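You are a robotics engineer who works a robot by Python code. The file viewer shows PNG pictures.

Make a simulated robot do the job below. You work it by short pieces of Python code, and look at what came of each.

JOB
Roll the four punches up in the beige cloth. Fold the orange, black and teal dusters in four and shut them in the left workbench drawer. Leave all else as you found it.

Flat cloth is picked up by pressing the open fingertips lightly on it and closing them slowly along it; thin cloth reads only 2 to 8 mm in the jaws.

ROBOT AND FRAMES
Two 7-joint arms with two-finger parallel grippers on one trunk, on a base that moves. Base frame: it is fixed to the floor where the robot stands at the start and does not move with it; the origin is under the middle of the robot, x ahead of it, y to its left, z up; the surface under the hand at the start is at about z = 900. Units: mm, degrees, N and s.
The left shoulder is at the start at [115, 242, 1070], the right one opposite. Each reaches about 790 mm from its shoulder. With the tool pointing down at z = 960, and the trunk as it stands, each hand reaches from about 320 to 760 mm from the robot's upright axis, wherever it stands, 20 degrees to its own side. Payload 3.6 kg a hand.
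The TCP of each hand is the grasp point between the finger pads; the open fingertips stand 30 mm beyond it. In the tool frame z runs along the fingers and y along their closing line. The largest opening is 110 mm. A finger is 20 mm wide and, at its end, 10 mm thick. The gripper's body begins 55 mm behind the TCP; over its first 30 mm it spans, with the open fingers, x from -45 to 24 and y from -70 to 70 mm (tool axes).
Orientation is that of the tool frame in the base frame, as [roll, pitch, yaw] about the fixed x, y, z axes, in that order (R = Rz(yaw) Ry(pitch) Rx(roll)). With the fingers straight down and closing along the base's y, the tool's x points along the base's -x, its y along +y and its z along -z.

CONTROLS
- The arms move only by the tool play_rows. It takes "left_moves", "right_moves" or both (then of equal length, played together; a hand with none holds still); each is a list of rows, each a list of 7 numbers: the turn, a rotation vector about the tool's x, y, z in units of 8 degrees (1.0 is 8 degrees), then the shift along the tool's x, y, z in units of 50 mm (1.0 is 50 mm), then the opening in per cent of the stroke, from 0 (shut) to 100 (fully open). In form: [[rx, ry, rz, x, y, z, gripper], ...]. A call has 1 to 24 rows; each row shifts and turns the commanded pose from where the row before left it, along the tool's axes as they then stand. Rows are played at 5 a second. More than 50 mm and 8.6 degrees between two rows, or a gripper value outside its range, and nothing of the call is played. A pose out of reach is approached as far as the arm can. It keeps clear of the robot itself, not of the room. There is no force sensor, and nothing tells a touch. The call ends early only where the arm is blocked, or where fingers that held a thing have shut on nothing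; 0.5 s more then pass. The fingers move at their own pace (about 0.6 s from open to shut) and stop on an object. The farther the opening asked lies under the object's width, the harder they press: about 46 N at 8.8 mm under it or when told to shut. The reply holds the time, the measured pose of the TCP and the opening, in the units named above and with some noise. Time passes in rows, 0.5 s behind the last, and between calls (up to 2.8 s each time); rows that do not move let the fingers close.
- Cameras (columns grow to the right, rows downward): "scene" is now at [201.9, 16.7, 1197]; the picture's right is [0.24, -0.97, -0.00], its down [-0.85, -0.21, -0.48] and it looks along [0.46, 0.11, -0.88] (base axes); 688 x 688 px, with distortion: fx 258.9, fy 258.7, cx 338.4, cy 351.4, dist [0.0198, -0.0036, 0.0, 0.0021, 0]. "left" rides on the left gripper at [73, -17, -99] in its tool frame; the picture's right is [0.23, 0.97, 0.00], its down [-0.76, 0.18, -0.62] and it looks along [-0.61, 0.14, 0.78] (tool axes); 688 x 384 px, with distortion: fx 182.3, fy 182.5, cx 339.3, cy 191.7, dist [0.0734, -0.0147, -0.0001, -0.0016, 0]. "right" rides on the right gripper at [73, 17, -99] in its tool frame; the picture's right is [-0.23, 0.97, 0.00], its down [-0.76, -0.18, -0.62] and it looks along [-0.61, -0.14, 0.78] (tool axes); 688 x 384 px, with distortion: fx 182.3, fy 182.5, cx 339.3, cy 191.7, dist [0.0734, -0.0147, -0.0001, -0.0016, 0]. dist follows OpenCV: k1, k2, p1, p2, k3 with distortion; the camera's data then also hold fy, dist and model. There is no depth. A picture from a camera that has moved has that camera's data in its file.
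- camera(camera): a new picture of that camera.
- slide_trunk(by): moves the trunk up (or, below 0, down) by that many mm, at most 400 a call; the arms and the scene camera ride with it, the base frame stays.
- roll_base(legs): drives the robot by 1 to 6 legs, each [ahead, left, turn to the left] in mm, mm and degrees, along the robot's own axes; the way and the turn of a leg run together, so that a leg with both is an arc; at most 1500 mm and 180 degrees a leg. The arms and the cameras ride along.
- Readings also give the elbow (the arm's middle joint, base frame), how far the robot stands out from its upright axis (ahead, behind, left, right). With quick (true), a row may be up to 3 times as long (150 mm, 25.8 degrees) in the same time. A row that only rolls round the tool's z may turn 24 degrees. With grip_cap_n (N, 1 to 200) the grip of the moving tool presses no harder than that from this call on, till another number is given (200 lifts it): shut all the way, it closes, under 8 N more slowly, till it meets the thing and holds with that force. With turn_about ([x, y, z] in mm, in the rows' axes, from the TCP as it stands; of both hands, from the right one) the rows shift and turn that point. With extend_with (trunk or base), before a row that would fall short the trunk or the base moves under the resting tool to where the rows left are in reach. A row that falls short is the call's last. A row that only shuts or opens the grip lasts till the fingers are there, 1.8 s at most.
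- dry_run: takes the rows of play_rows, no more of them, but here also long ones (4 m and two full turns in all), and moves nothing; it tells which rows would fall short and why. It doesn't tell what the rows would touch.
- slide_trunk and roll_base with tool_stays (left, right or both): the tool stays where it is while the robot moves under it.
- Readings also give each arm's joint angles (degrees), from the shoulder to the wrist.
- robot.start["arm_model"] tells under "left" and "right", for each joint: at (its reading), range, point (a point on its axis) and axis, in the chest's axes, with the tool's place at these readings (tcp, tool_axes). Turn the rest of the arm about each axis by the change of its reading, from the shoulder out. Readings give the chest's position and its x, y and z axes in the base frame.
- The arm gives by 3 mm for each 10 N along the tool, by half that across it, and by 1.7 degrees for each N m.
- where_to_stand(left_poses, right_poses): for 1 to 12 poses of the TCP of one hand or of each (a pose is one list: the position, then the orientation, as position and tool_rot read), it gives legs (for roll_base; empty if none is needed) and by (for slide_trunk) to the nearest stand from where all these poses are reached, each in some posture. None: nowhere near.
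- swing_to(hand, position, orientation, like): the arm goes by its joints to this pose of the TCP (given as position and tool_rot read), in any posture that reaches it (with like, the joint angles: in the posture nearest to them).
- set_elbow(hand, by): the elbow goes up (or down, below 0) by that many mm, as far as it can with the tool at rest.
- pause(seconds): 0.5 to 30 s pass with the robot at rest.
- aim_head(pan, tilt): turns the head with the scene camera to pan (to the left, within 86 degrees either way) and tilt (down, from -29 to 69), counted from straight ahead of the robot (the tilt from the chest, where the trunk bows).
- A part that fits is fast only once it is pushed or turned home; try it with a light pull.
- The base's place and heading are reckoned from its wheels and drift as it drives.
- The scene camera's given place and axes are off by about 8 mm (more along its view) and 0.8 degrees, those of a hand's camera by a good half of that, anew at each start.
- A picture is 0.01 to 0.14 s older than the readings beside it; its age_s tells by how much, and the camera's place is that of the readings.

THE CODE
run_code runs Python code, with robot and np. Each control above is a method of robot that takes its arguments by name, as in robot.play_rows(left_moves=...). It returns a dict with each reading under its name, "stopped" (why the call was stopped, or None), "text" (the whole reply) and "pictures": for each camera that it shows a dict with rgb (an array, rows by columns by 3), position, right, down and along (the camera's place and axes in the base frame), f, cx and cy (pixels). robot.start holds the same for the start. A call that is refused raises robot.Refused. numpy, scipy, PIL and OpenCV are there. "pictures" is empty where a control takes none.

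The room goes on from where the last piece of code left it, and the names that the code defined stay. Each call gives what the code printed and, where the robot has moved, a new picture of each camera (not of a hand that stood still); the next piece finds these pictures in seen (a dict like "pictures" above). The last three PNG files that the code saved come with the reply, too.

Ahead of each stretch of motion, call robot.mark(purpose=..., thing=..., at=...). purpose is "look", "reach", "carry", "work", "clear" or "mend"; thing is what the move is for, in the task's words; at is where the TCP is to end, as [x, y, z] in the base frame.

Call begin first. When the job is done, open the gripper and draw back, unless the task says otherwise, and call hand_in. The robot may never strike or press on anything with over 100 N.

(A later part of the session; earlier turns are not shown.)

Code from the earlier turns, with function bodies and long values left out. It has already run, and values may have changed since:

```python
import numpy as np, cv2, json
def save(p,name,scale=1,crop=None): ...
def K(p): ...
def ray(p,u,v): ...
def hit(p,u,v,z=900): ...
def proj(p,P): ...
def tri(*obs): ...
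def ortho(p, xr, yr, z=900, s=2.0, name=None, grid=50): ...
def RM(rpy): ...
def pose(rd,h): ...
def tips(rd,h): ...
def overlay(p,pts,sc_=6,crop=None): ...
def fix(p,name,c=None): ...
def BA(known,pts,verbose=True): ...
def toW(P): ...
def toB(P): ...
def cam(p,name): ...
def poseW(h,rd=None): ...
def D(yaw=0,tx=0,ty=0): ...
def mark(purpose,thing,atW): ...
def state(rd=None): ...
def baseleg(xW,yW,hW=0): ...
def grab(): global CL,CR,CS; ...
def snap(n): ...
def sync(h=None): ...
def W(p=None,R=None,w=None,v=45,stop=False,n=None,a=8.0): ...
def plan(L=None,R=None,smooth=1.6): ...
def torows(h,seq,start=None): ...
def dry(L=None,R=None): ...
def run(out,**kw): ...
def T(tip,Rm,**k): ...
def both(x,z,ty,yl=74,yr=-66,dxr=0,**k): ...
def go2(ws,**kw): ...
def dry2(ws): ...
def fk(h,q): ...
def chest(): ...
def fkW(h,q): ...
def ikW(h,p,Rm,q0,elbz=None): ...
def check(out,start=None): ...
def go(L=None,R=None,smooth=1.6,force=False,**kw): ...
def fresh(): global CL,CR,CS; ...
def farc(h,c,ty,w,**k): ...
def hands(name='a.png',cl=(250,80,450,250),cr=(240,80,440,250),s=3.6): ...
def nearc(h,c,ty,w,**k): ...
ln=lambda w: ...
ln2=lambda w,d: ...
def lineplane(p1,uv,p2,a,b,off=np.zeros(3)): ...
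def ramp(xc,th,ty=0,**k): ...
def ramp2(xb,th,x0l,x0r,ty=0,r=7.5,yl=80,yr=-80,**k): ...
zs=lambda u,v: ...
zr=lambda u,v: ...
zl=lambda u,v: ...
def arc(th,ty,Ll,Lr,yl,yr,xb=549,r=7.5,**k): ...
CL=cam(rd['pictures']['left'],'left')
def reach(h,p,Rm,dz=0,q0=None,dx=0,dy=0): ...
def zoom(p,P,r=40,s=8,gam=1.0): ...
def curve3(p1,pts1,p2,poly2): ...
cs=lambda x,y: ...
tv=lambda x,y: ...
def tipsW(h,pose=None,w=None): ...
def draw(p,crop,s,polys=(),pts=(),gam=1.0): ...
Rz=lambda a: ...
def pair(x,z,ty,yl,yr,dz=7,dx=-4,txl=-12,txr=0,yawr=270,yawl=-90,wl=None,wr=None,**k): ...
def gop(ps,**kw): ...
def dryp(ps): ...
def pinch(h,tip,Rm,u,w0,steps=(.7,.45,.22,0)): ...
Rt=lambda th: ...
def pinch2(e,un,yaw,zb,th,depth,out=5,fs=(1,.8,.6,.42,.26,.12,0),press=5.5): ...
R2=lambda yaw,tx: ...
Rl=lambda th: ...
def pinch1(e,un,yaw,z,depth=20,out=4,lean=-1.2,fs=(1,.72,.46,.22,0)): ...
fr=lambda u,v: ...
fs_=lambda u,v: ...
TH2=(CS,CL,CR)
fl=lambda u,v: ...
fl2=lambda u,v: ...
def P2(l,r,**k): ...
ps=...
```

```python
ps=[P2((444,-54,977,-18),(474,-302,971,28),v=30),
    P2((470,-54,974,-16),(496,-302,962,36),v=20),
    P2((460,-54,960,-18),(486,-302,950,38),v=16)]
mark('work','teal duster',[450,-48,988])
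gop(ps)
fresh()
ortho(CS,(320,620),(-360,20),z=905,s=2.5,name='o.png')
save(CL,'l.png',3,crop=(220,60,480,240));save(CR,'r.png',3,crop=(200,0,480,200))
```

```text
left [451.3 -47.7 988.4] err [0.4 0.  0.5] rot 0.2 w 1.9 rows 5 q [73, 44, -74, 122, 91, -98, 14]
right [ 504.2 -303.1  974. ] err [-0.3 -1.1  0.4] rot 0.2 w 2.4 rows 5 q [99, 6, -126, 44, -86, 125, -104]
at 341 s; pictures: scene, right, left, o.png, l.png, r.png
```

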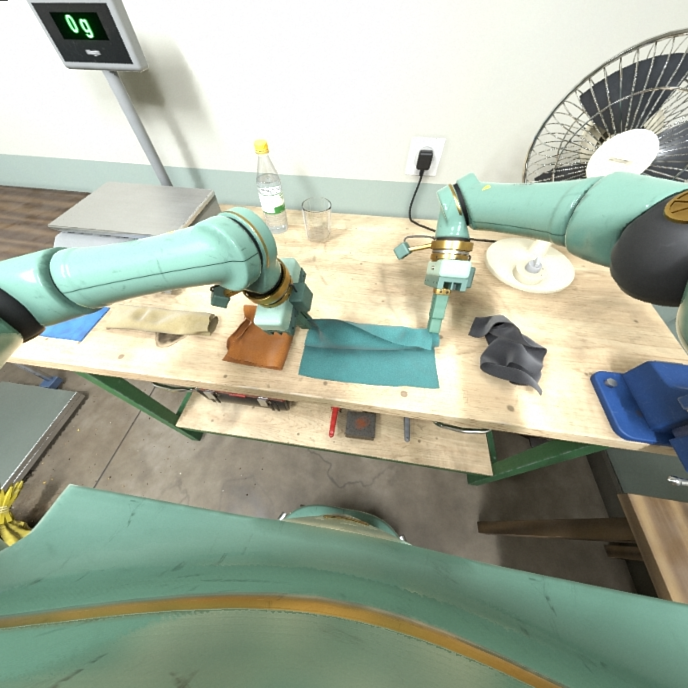

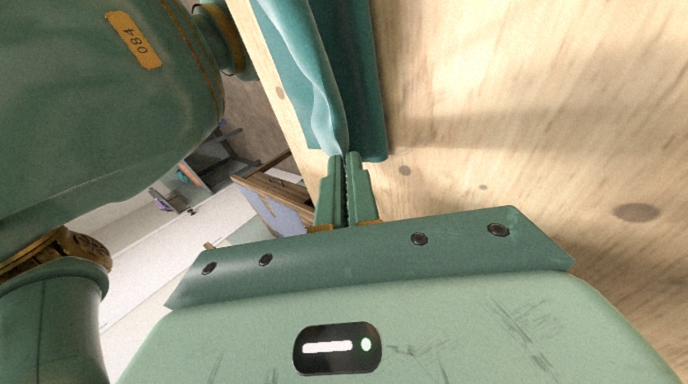

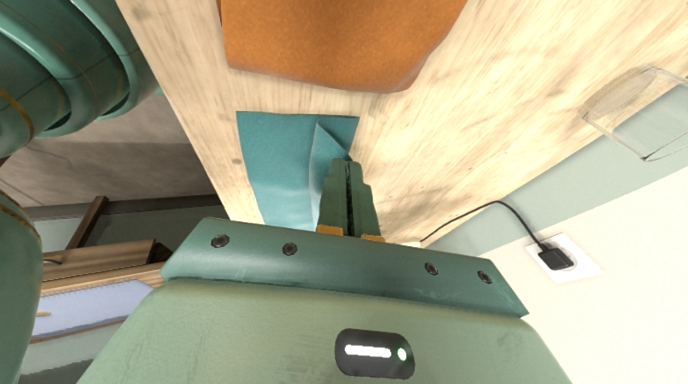

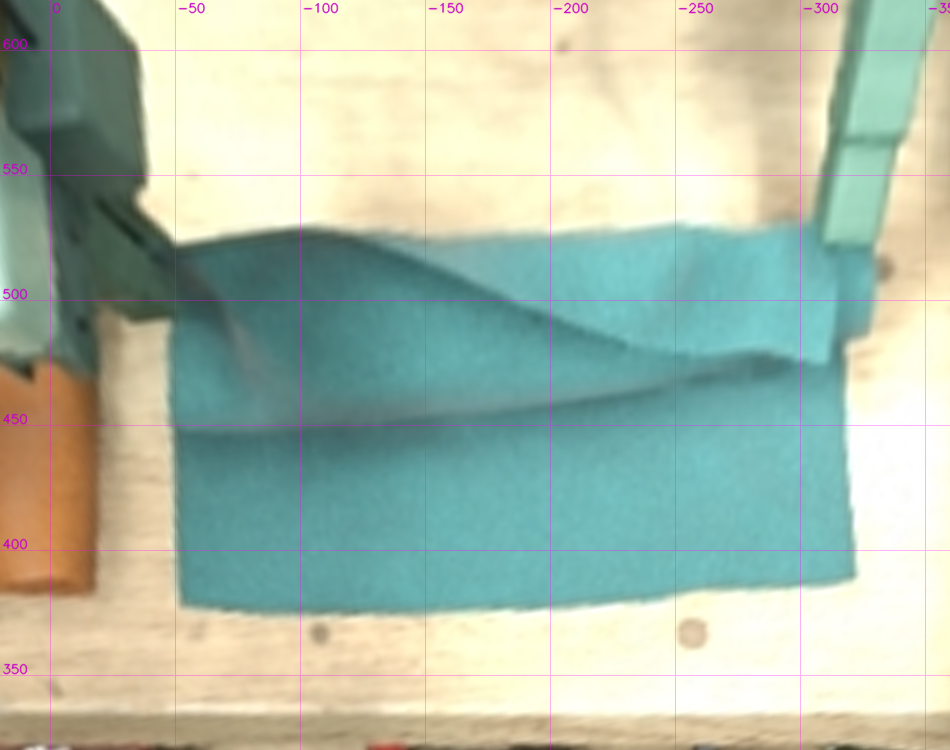

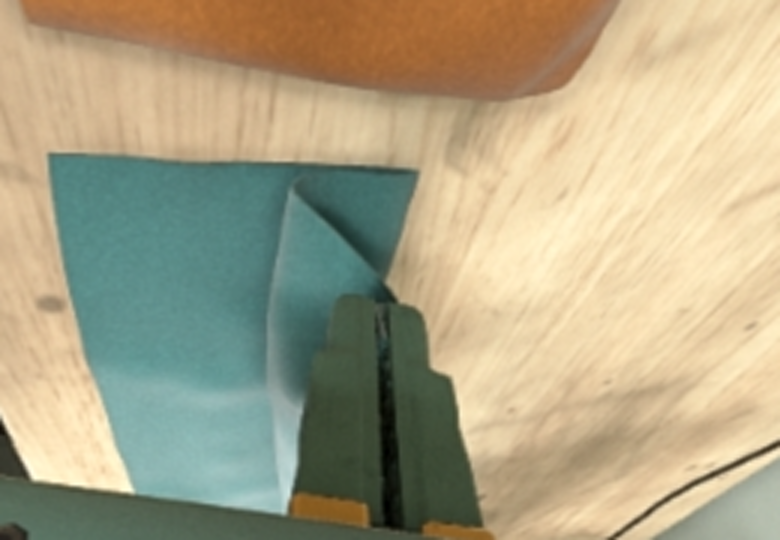

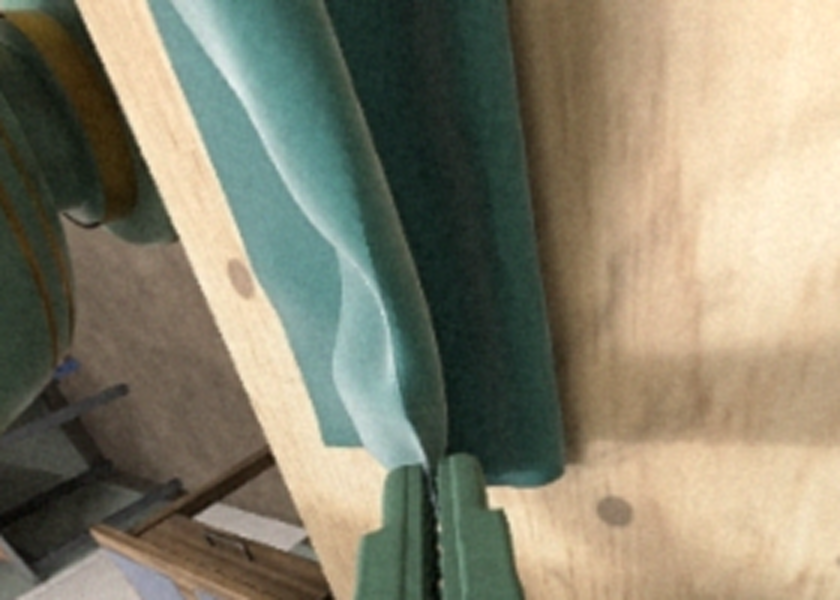

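```python
for uv in [(50,154),(417,172),(297,180)]: print('L',hit(CL,220+uv[0]/3-.5,60+uv[1]/3-.5,901).round(1))
for uv,z in [((325,446),903),((565,465),911),((540,250),911),((510,20),911),((565,465),906)]: print('R',hit(CR,200+uv[0]/3-.5,uv[1]/3-.5,z).round(1))
```

```text
L [382.6 -43.9 901. ]
L [489.5 -41.6 901. ]
L [449.7 -46.6 901. ]
R [ 379.5 -325.6  903. ]
R [ 500.5 -313.8  911. ]
R [ 497.6 -258.1  911. ]
R [ 494.6 -220.4  911. ]
R [ 497.8 -316.9  906. ]
at 341 s; pictures: none, as the robot has not moved
```

```python
ps=[P2((474,-55,998,-12),(497,-301,960,38),v=30),
    P2((500,-56,1014,-8),(504,-300,966,38),v=22),
    P2((511,-56,1003,-8),(505,-300,964,38),v=14),
    P2((482,-55,976,-14),(492,-301,952,38),v=22),
    P2((447,-54,943,-18),(474,-302,934,38),v=22),
    P2((425,-53,923,-20),(464,-302,924,38),v=18)]
mark('work','teal duster',[415,-47,951])
gop(ps)
fresh()
ortho(CS,(320,620),(-360,20),z=905,s=2.5,name='o.png')
save(CL,'l.png',3,crop=(220,40,520,240));save(CR,'r.png',3,crop=(200,0,480,200))
```

```text
left [415.1 -46.2 951.1] err [0.1 0.6 0.5] rot 0.3 w 1.9 rows 10 q [67, 46, -78, 129, 80, -96, 17]
right [ 482.9 -302.8  948.1] err [ 0.4 -0.8  0.5] rot 0.3 w 2.4 rows 10 q [96, 10, -119, 54, -90, 120, -95]
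at 344 s; pictures: scene, right, left, o.png, l.png, r.png
```

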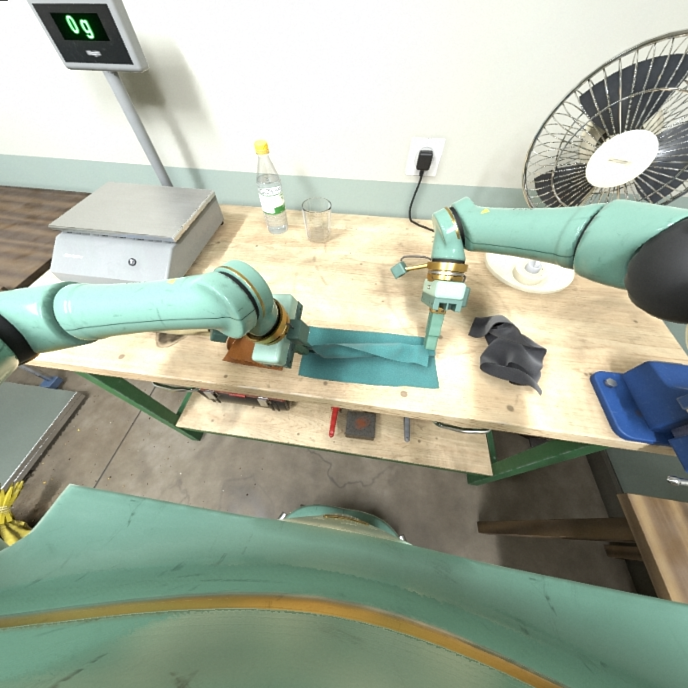

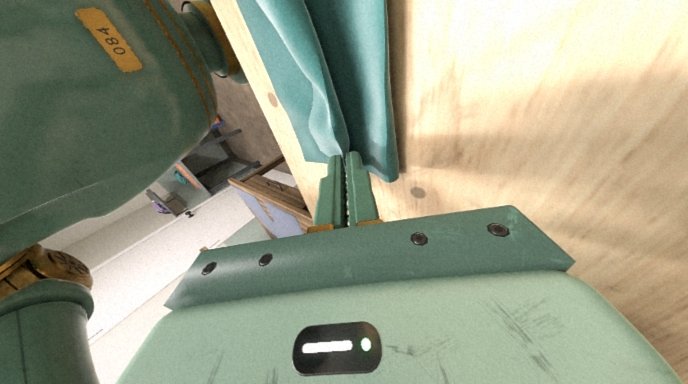

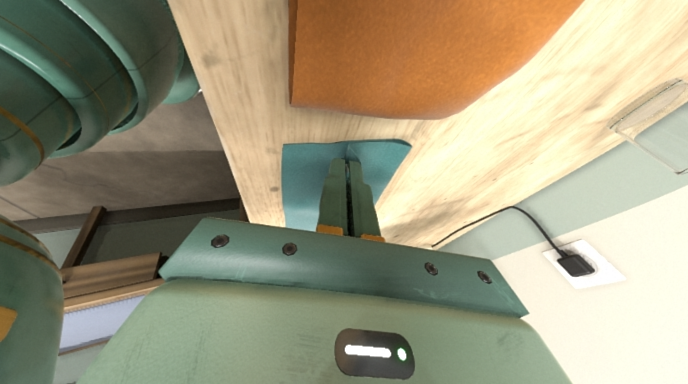

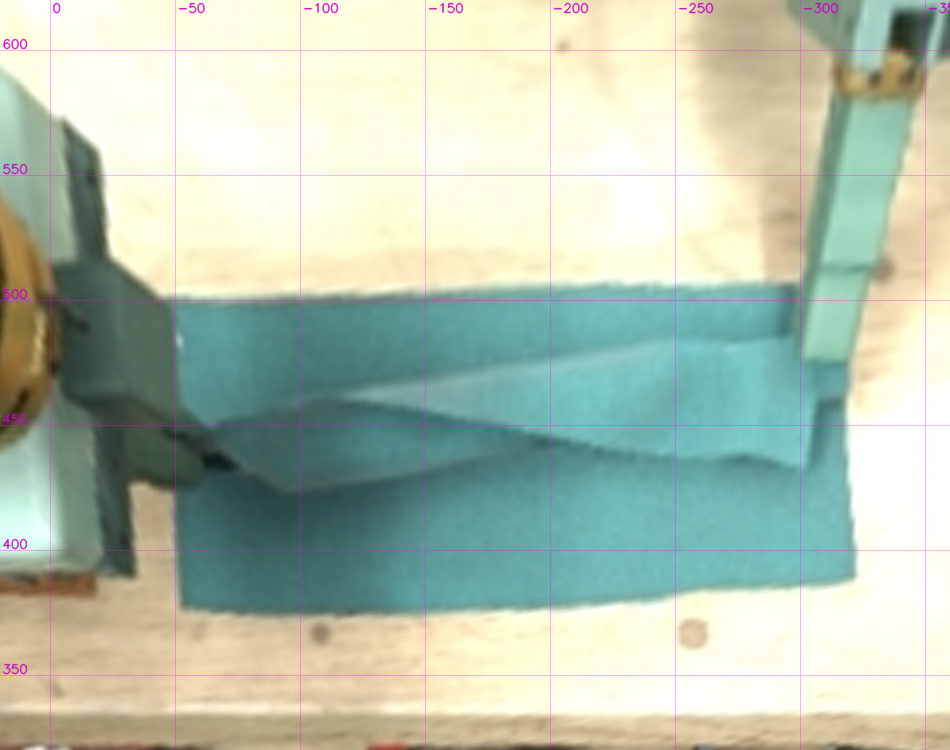

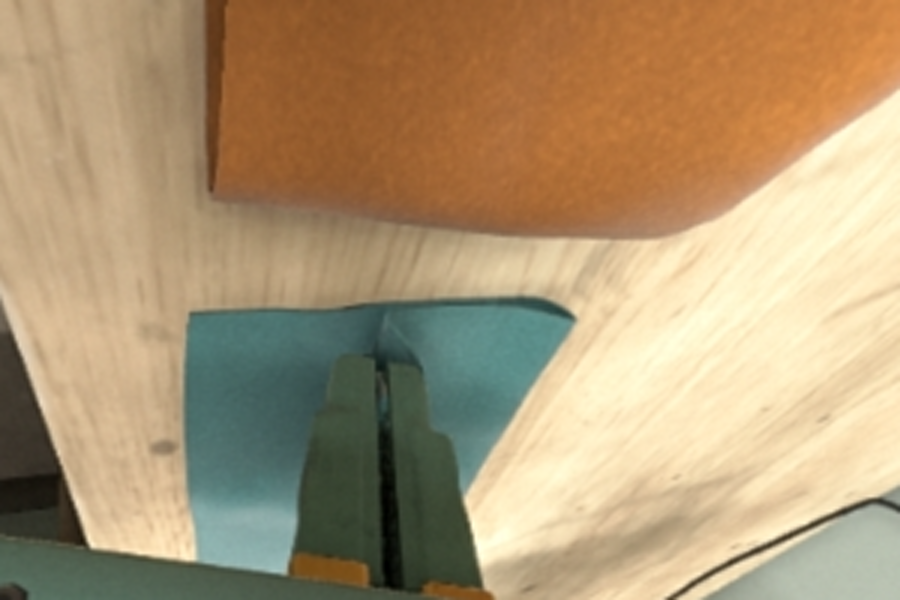

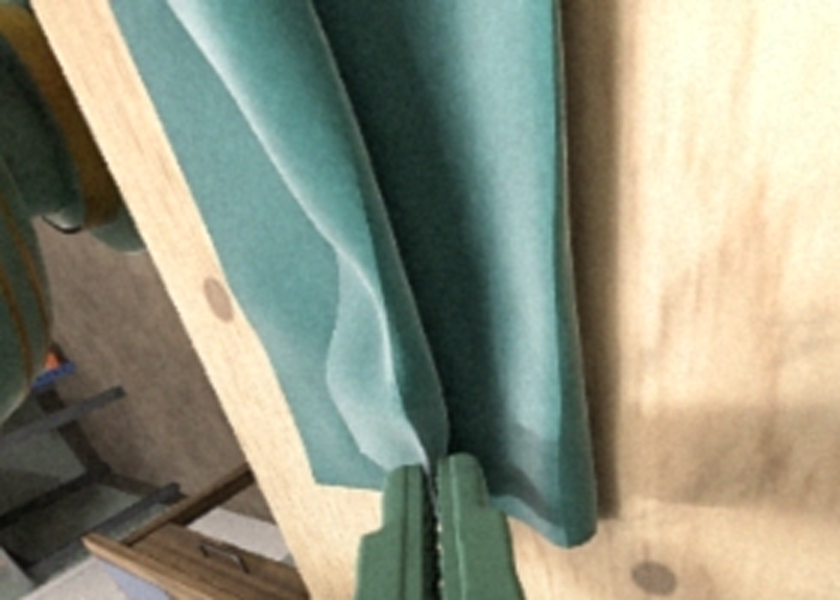

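```python
ps=[P2((412,-53,916,-20),(453,-302,921,38),v=12),
    P2((403,-53,912,-20),(444,-302,917,38),v=12)]
gop(ps)
fresh()
ortho(CS,(320,620),(-360,20),z=905,s=2.5,name='o.png')
save(CL,'l.png',3,crop=(220,40,520,240));save(CR,'r.png',3,crop=(200,0,480,200))
```

```text
left [392.7 -46.1 939.5] err [-0.3  0.7 -0.1] rot 0.3 w 1.9 rows 3 q [65, 47, -79, 133, 76, -96, 20]
right [ 462.7 -302.7  940.6] err [ 0.2 -0.7 -0. ] rot 0.2 w 2.4 rows 3 q [96, 14, -117, 62, -90, 115, -88]
at 345 s; pictures: scene, right, left, o.png, l.png, r.png
```

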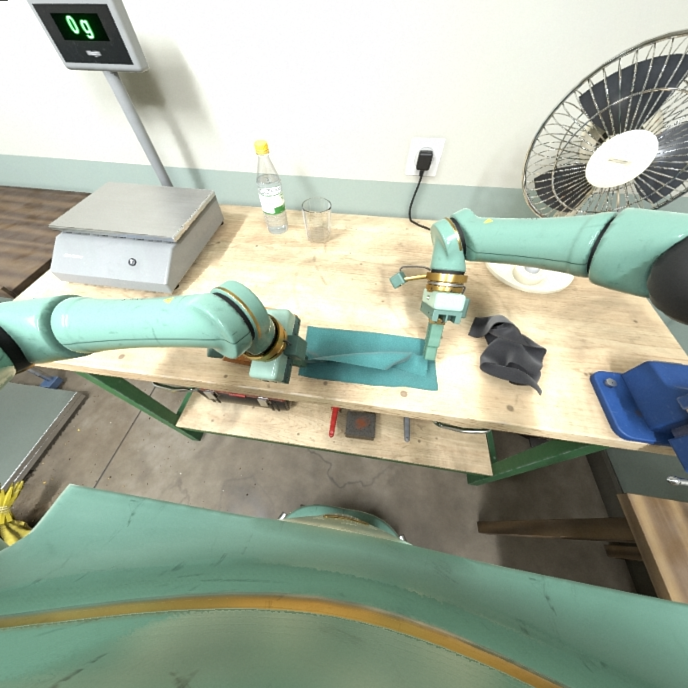

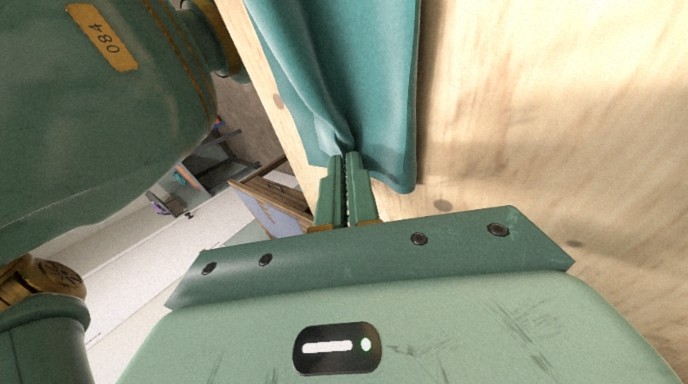

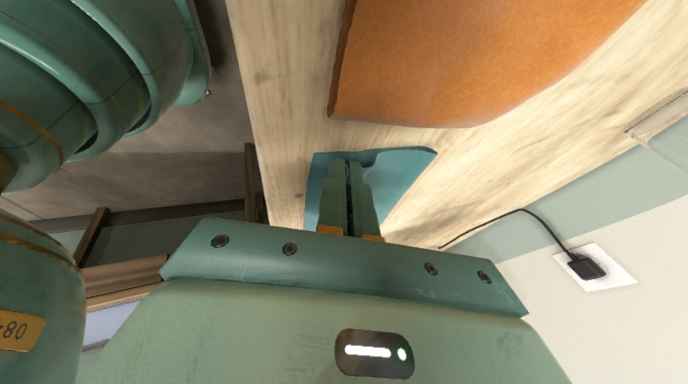

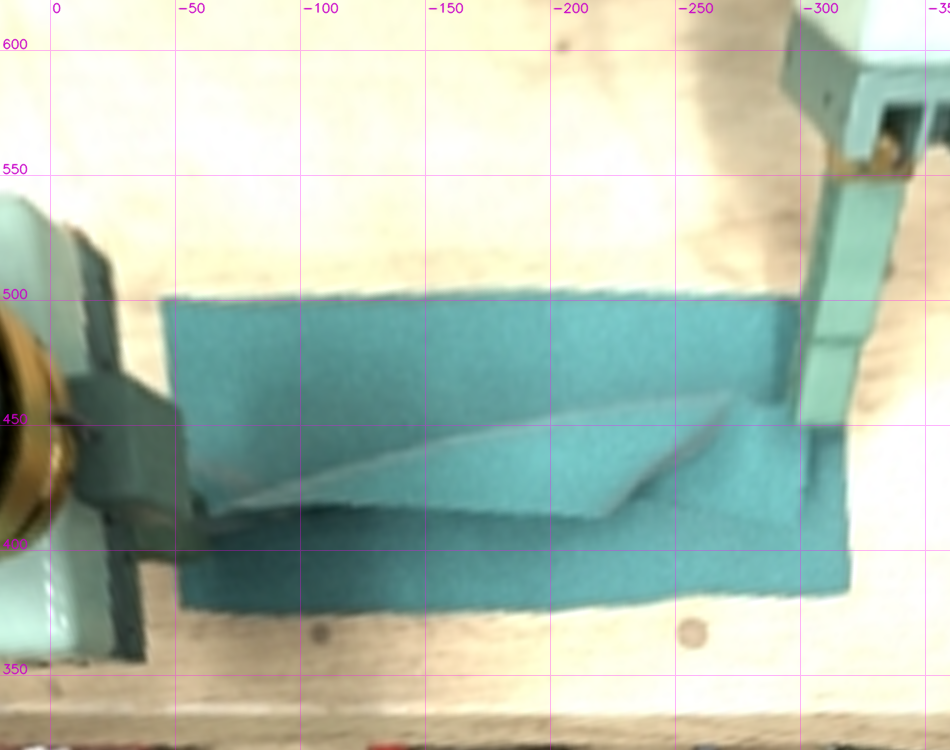

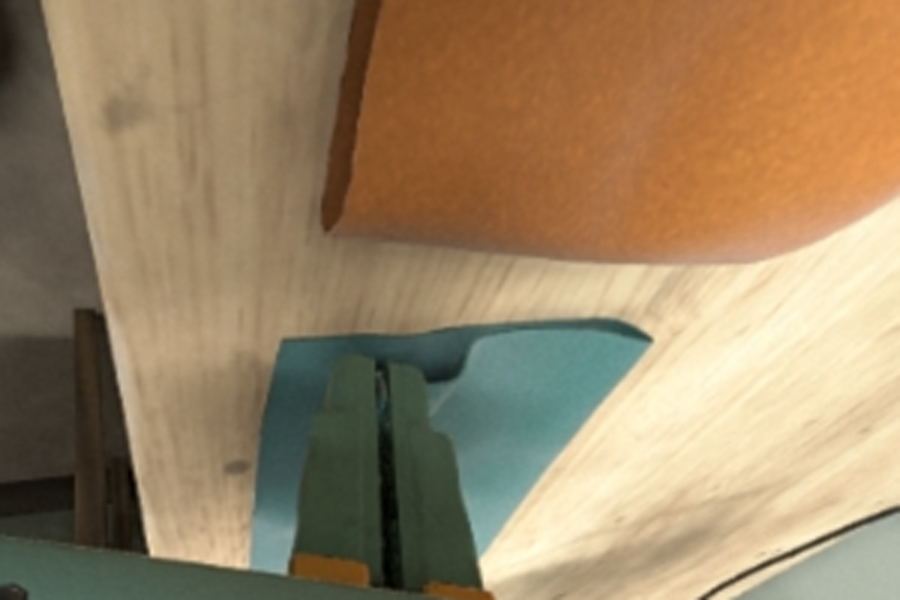

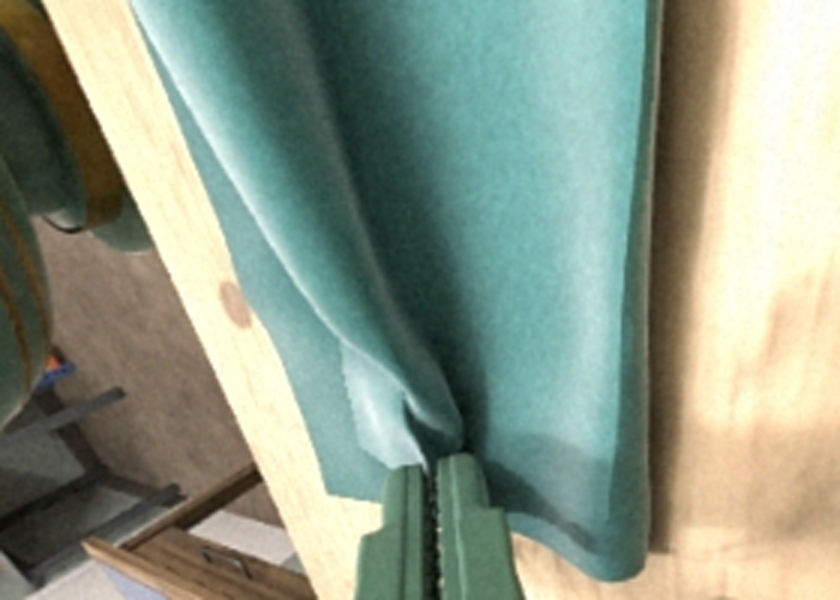

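```python
mark('clear','teal duster',[425,-302,990])
Lw=[T([402,-53,911],D(-90,-12,-22)),T([400,-53,910],D(-90,-12,-25),n=2),T([394,-53,912],D(-90,-12,-25),w=12,n=1),T([384,-53,916],D(-90,-12,-25),w=20,n=1),T([374,-52,922],D(-90,-12,-22),w=24,n=1),T([370,-50,935],D(-90,-12,-20),w=24,n=1),T([372,-48,960],D(-90,-12,-16),w=24,n=1)]
Rw=[T([445,-301,911],D(270,0,10)),T([446,-301,903],D(270,0,0),n=2),T([441,-301,903],D(270),w=12,n=1),T([436,-301,903],D(270),w=22,n=1),T([431,-301,903],D(270),w=32,n=1),T([430,-301,915],D(270),w=32,n=1),T([430,-303,955],D(270),w=32,n=1)]
go(L=Lw,R=Rw)
fresh()
ortho(CS,(320,620),(-360,20),z=905,s=2.5,name='o.png')
save(CL,'l.png',3,crop=(220,40,520,240));save(CR,'r.png',3,crop=(200,0,480,200))
```

```text
left [364.3 -41.7 988.5] err [0.4 0.1 0.3] rot 0.1 w 23.8 rows 11 q [72, 49, -77, 140, 92, -103, 28]
right [ 430.  -303.6  984.9] err [-0.  -0.6 -0.1] rot 0.4 w 31.6 rows 11 q [106, 33, -111, 112, -113, 86, -38]
at 347 s; pictures: scene, right, left, o.png, l.png, r.png
```

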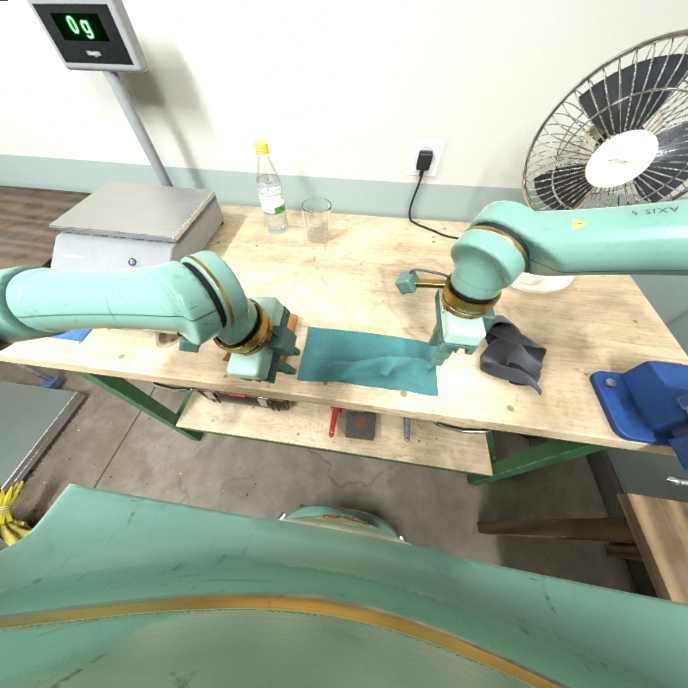

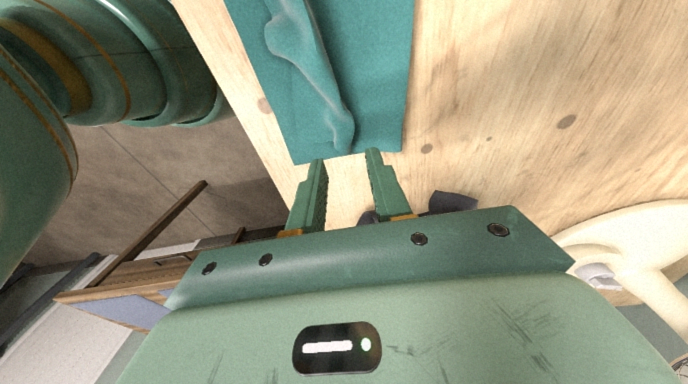

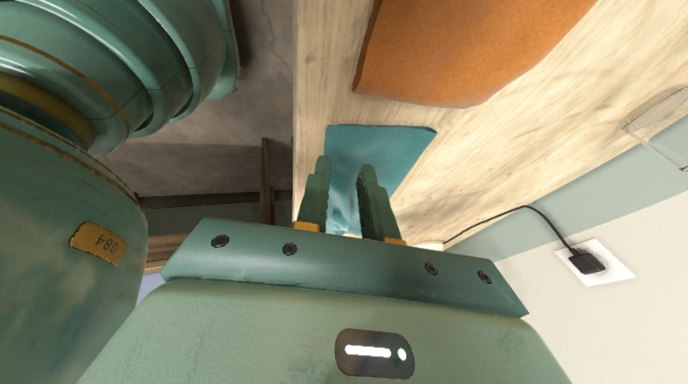

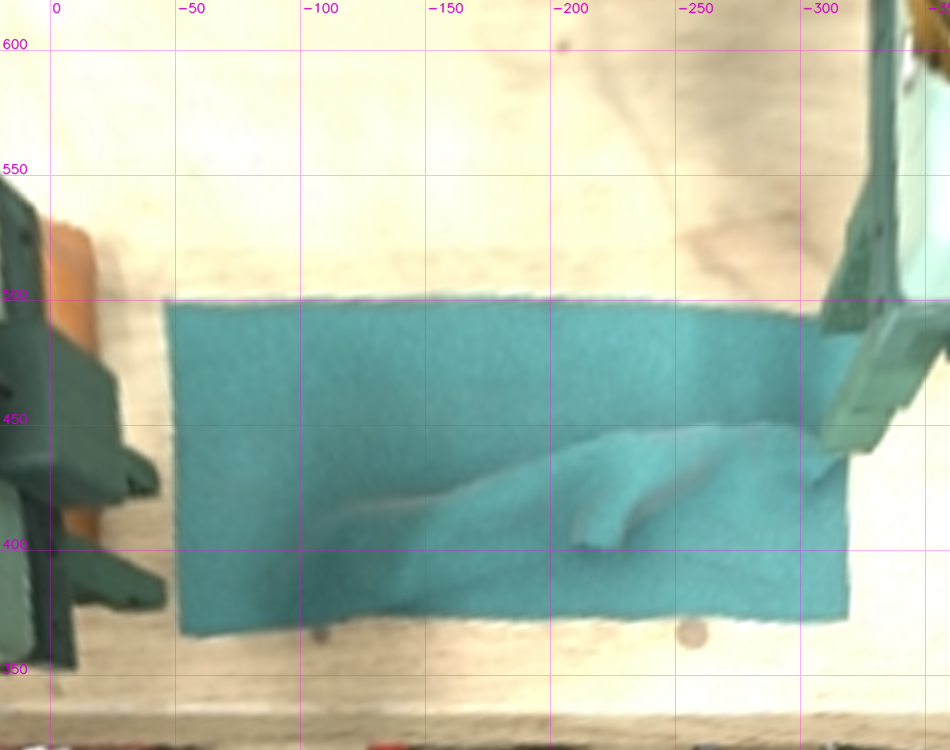

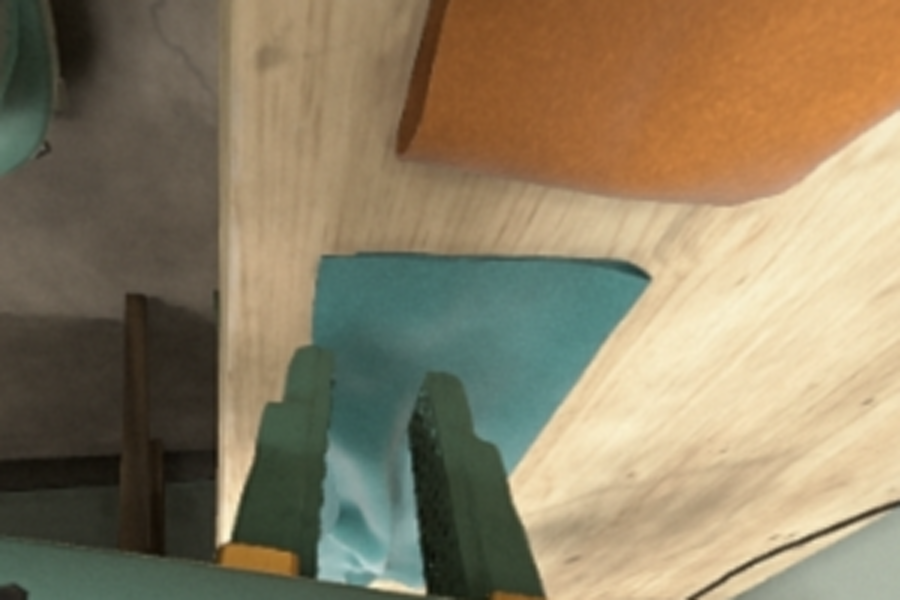

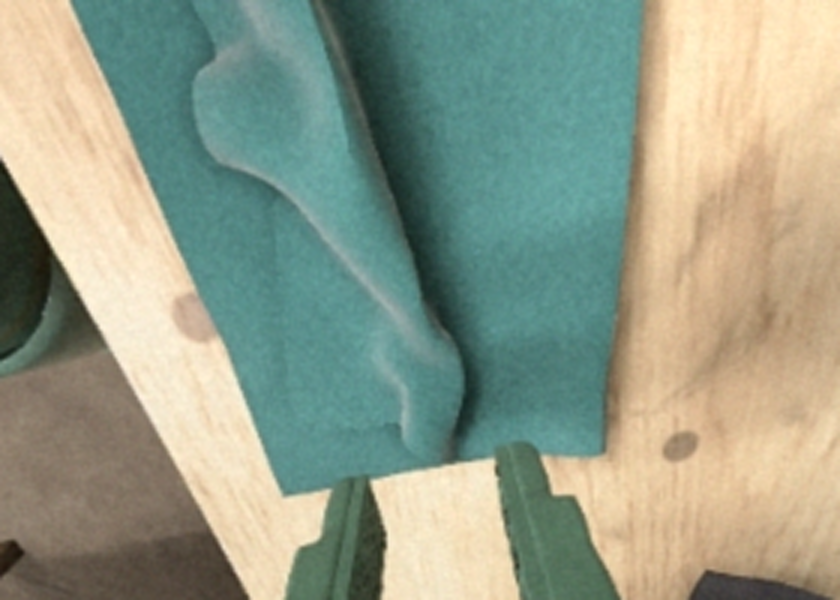

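```python
ortho(CR,(350,520),(-350,-220),z=905,s=6,name='o.png',grid=10)
save(draw(CS,(455,300,565,405),9,gam=0.55),'s.png')
a=draw(TH2[1],(330,0,450,70),8,gam=0.5); 
save(a,'l.png')
TEAL2=(CS,CL,CR)
```

```text
at 347 s; pictures: o.png, s.png, l.png
```

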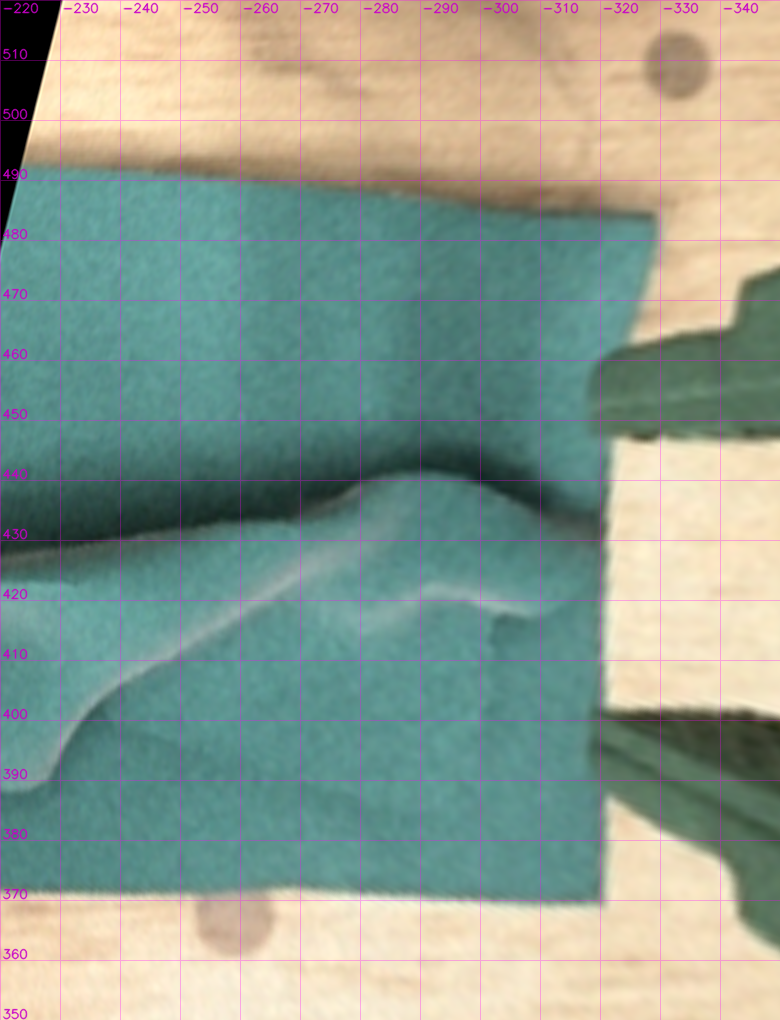

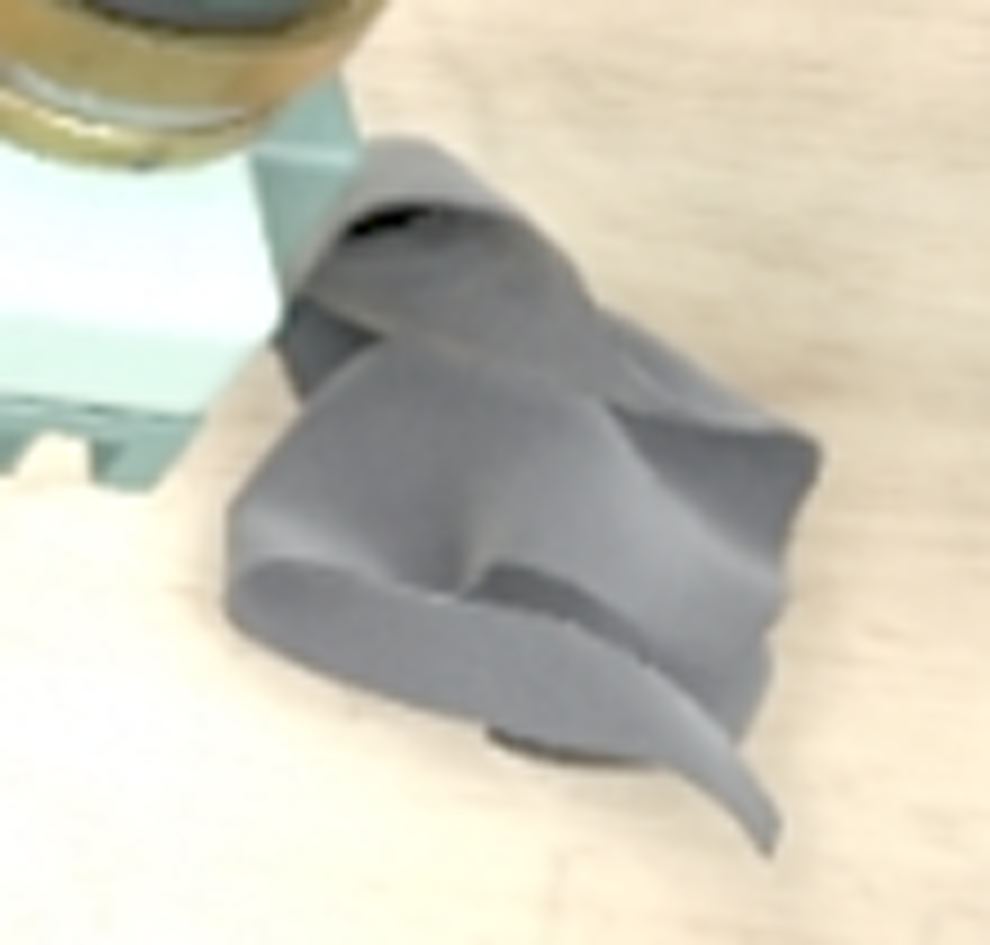

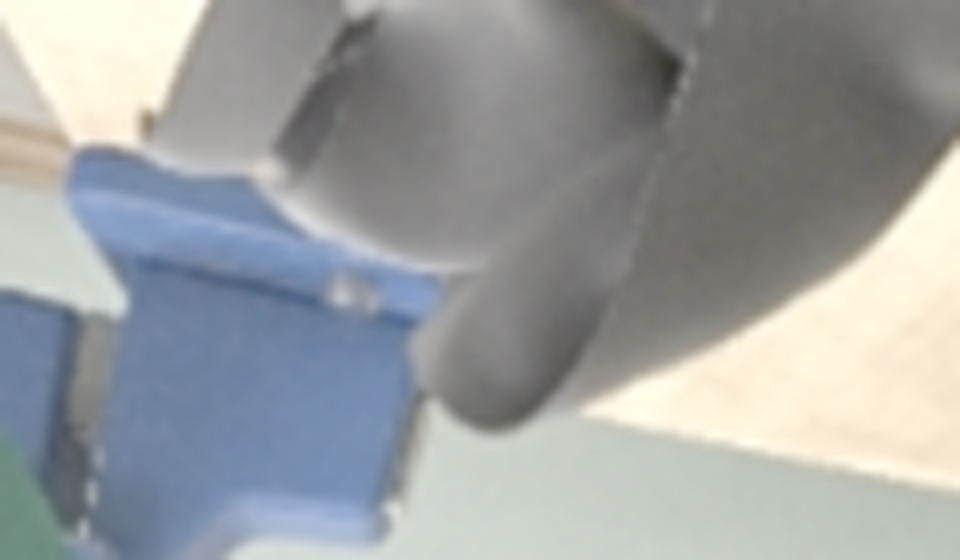

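```python
mark('reach','teal duster right end',[446,-303,960])
Lw=[T([400,-110,965],D(-120,-8,-10),w=30),T([430,-215,958],D(-152,-4,-4),w=36),T([446,-301,932],D(-181),w=36)]
Rw=[T([425,-420,1010],D(258),w=32),T([415,-520,1020],D(240),w=32),T([412,-545,1015],D(228),w=32)]
go(L=Lw,R=Rw)
fresh()
ortho(CL,(350,520),(-350,-220),z=901,s=6,name='o.png',grid=10)
save(CR,'r.png',2)
```

```text
left [ 446.5 -301.6  961.7] err [ 0.5 -0.6 -0.3] rot 0.1 w 34.5 rows 12 q [78, -12, -78, 66, 107, -119, -65]
right [ 411.5 -546.5 1044.9] err [-0.5 -1.5 -0.1] rot 0.4 w 31.6 rows 12 q [123, 73, -119, 115, -116, 102, -39]
at 350 s; pictures: scene, right, left, o.png, r.png
```

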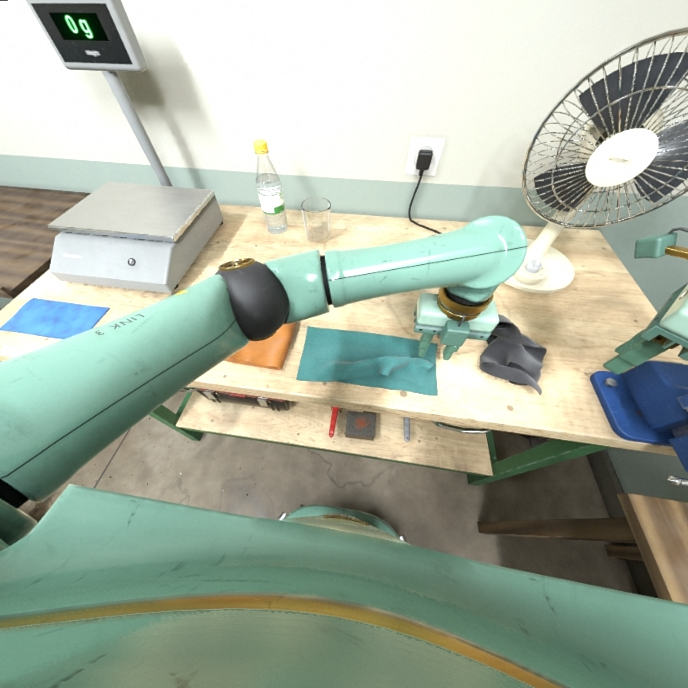

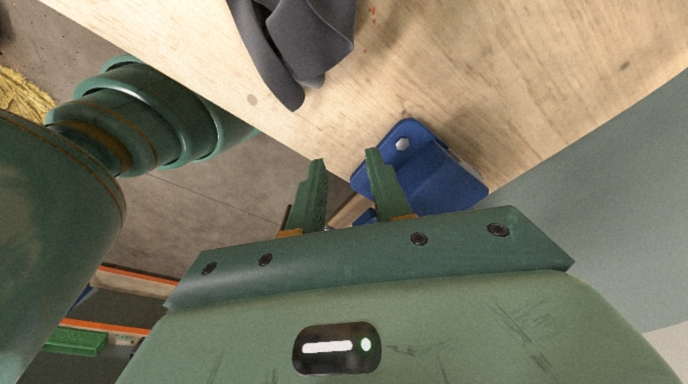

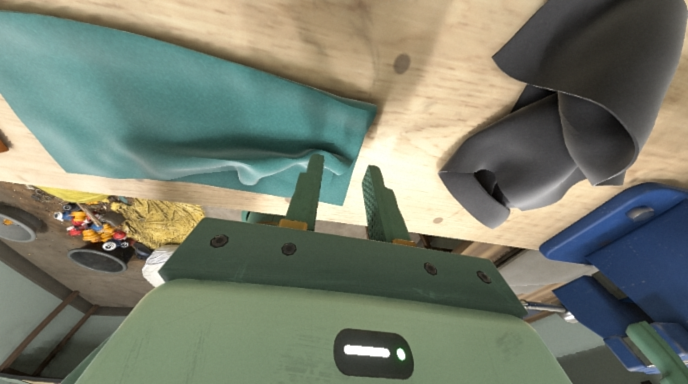

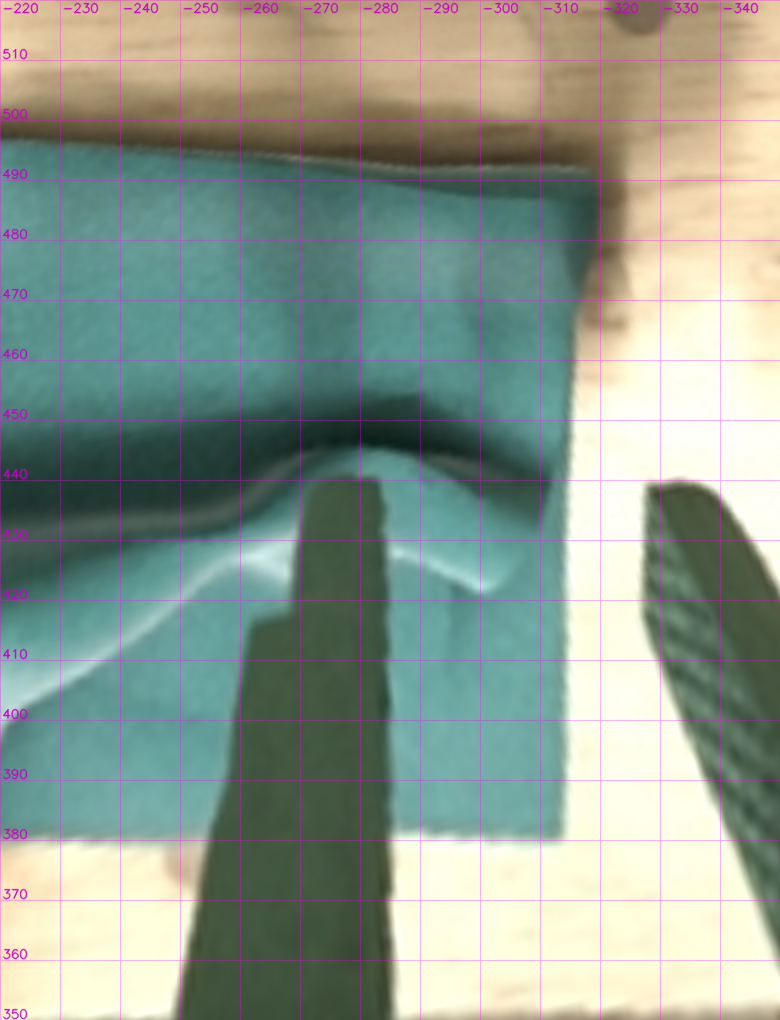

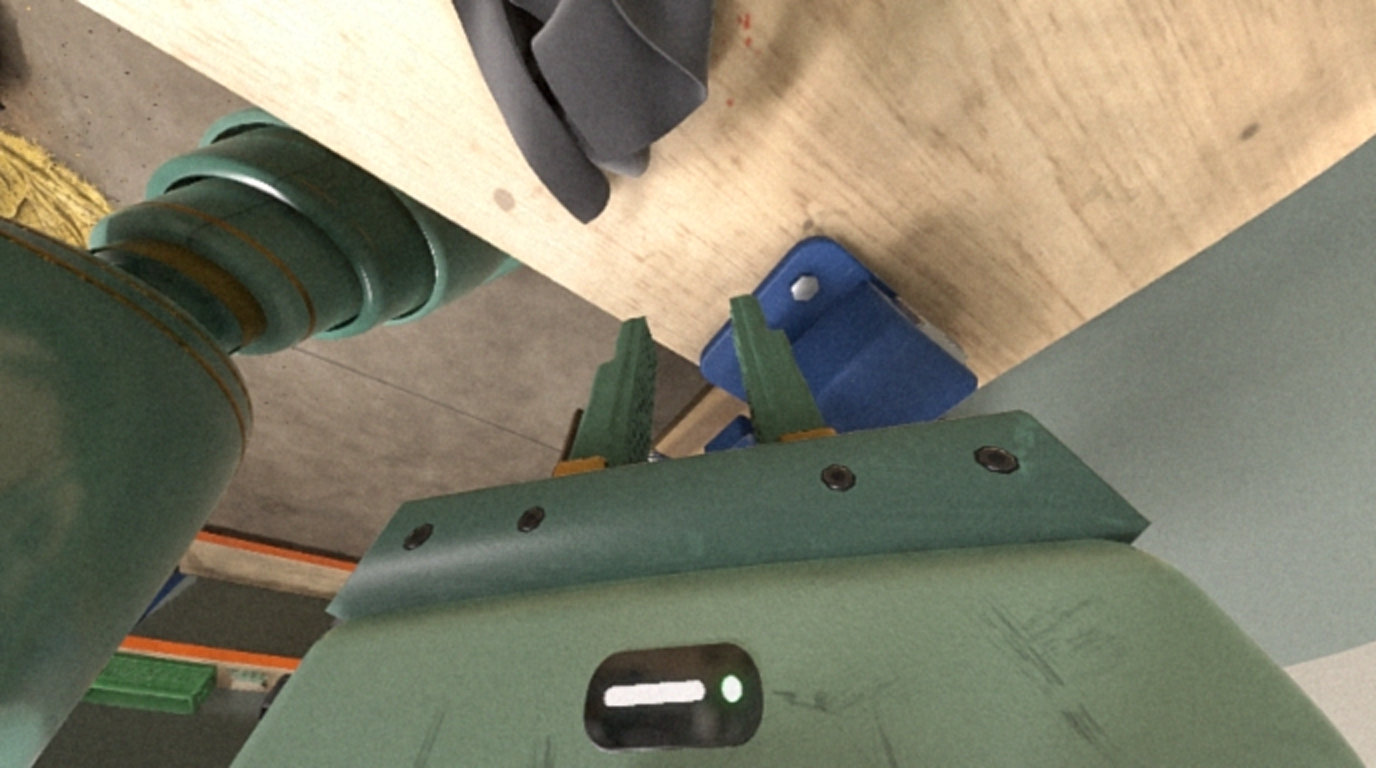

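```python
un=np.array([0,1.,0]); e=np.array([441,-314.,0])
ws=pinch2(e,un,-181,897.5,2.1,31,out=6)
R0=ws[0]['R']; p0=ws[0]['p']
print(p0+30*R0[:,2])
pre=[W(p0+[22,0,22],R0,w=37,v=20),W(p0+[24,0,8.5],R0,v=14),W(p0+[0,0,8],R0,v=12)]
go(L=pre+[ws[0],W(n=1)])
fresh()
save(CL,'l.png',4,crop=(220,60,460,240))
print([t.round(1).tolist() for t in tipsW('left')])
```

```text
[ 441.  -301.5  893.2]
left [ 442.5 -303.3  928.3] err [ 1.5 -0.4  5.1] rot 0.6 w 37.5 rows 7 q [75, -15, -80, 62, 102, -118, -67]
[[[452.5, -320.7, 897.5], [432.5, -320.4, 897.3], [432.3, -330.4, 896.8], [452.3, -330.7, 897.0]], [[453.1, -283.3, 899.4], [433.1, -282.9, 899.2], [433.3, -272.9, 899.7], [453.3, -273.3, 899.9]]]
at 352 s; pictures: scene, left, l.png
```

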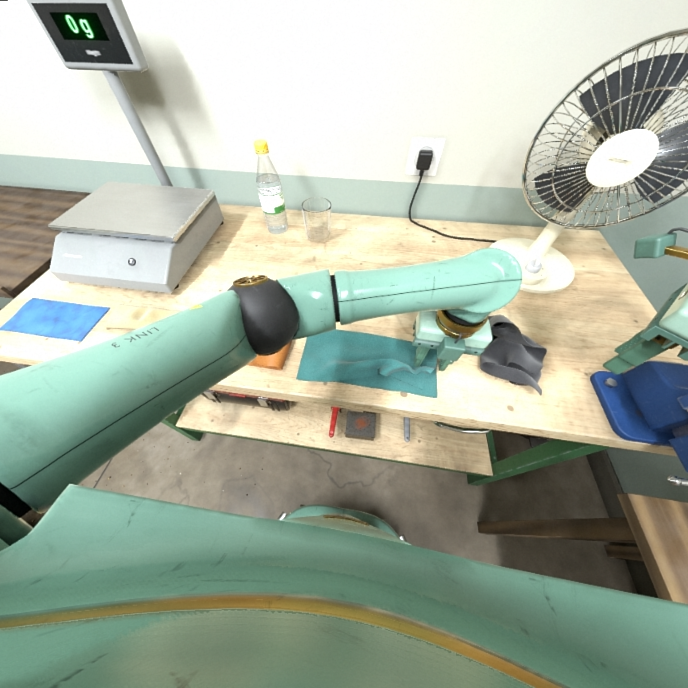

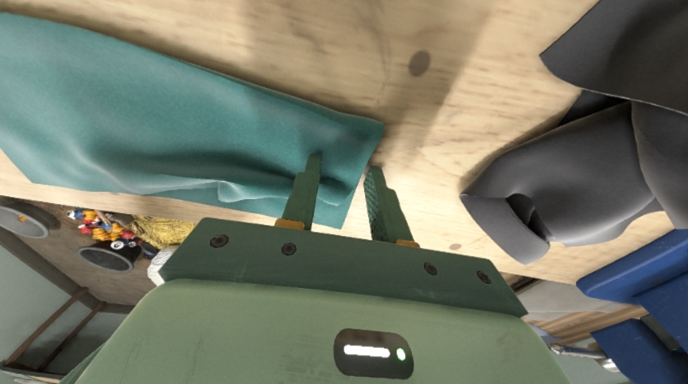

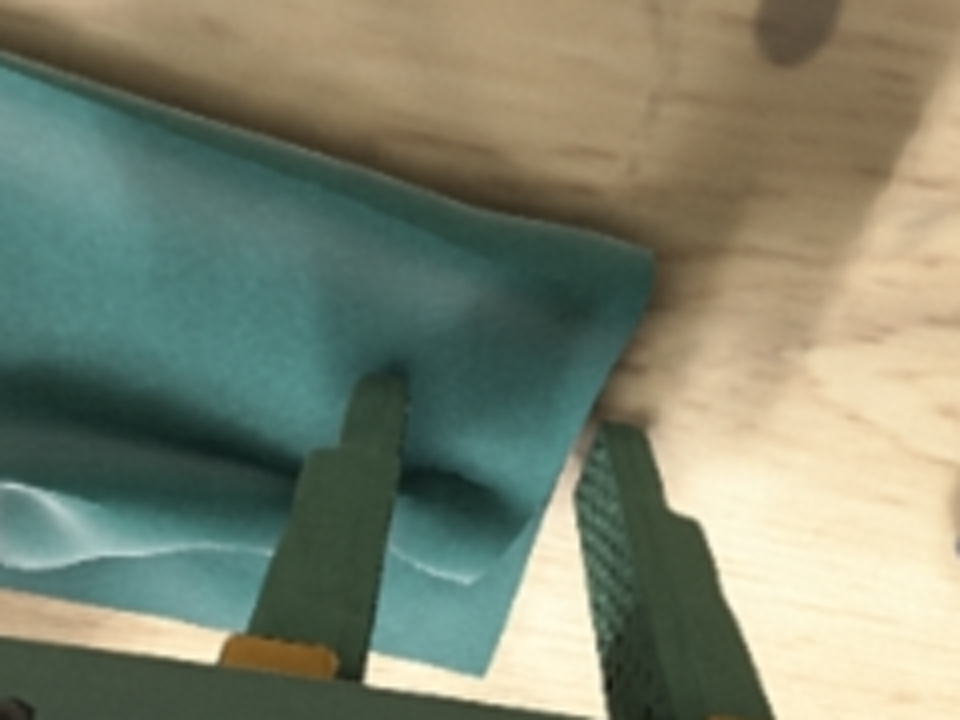

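```python
go(L=ws[1:])
fresh()
save(CL,'l.png',4,crop=(220,60,460,240))
print([t.round(1).tolist() for t in tipsW('left')])
```

```text
left [ 441.1 -289.4  928.5] err [ 0.1 -3.4  5.8] rot 0.5 w 10.7 rows 8 q [75, -13, -82, 64, 105, -121, -64]
[[[451.2, -292.1, 898.2], [431.2, -291.7, 898.1], [431.0, -301.7, 897.2], [451.0, -302.0, 897.2]], [[451.3, -281.4, 899.2], [431.4, -281.1, 899.1], [431.5, -271.1, 900.0], [451.5, -271.5, 900.1]]]
at 354 s; pictures: scene, left, l.png
```

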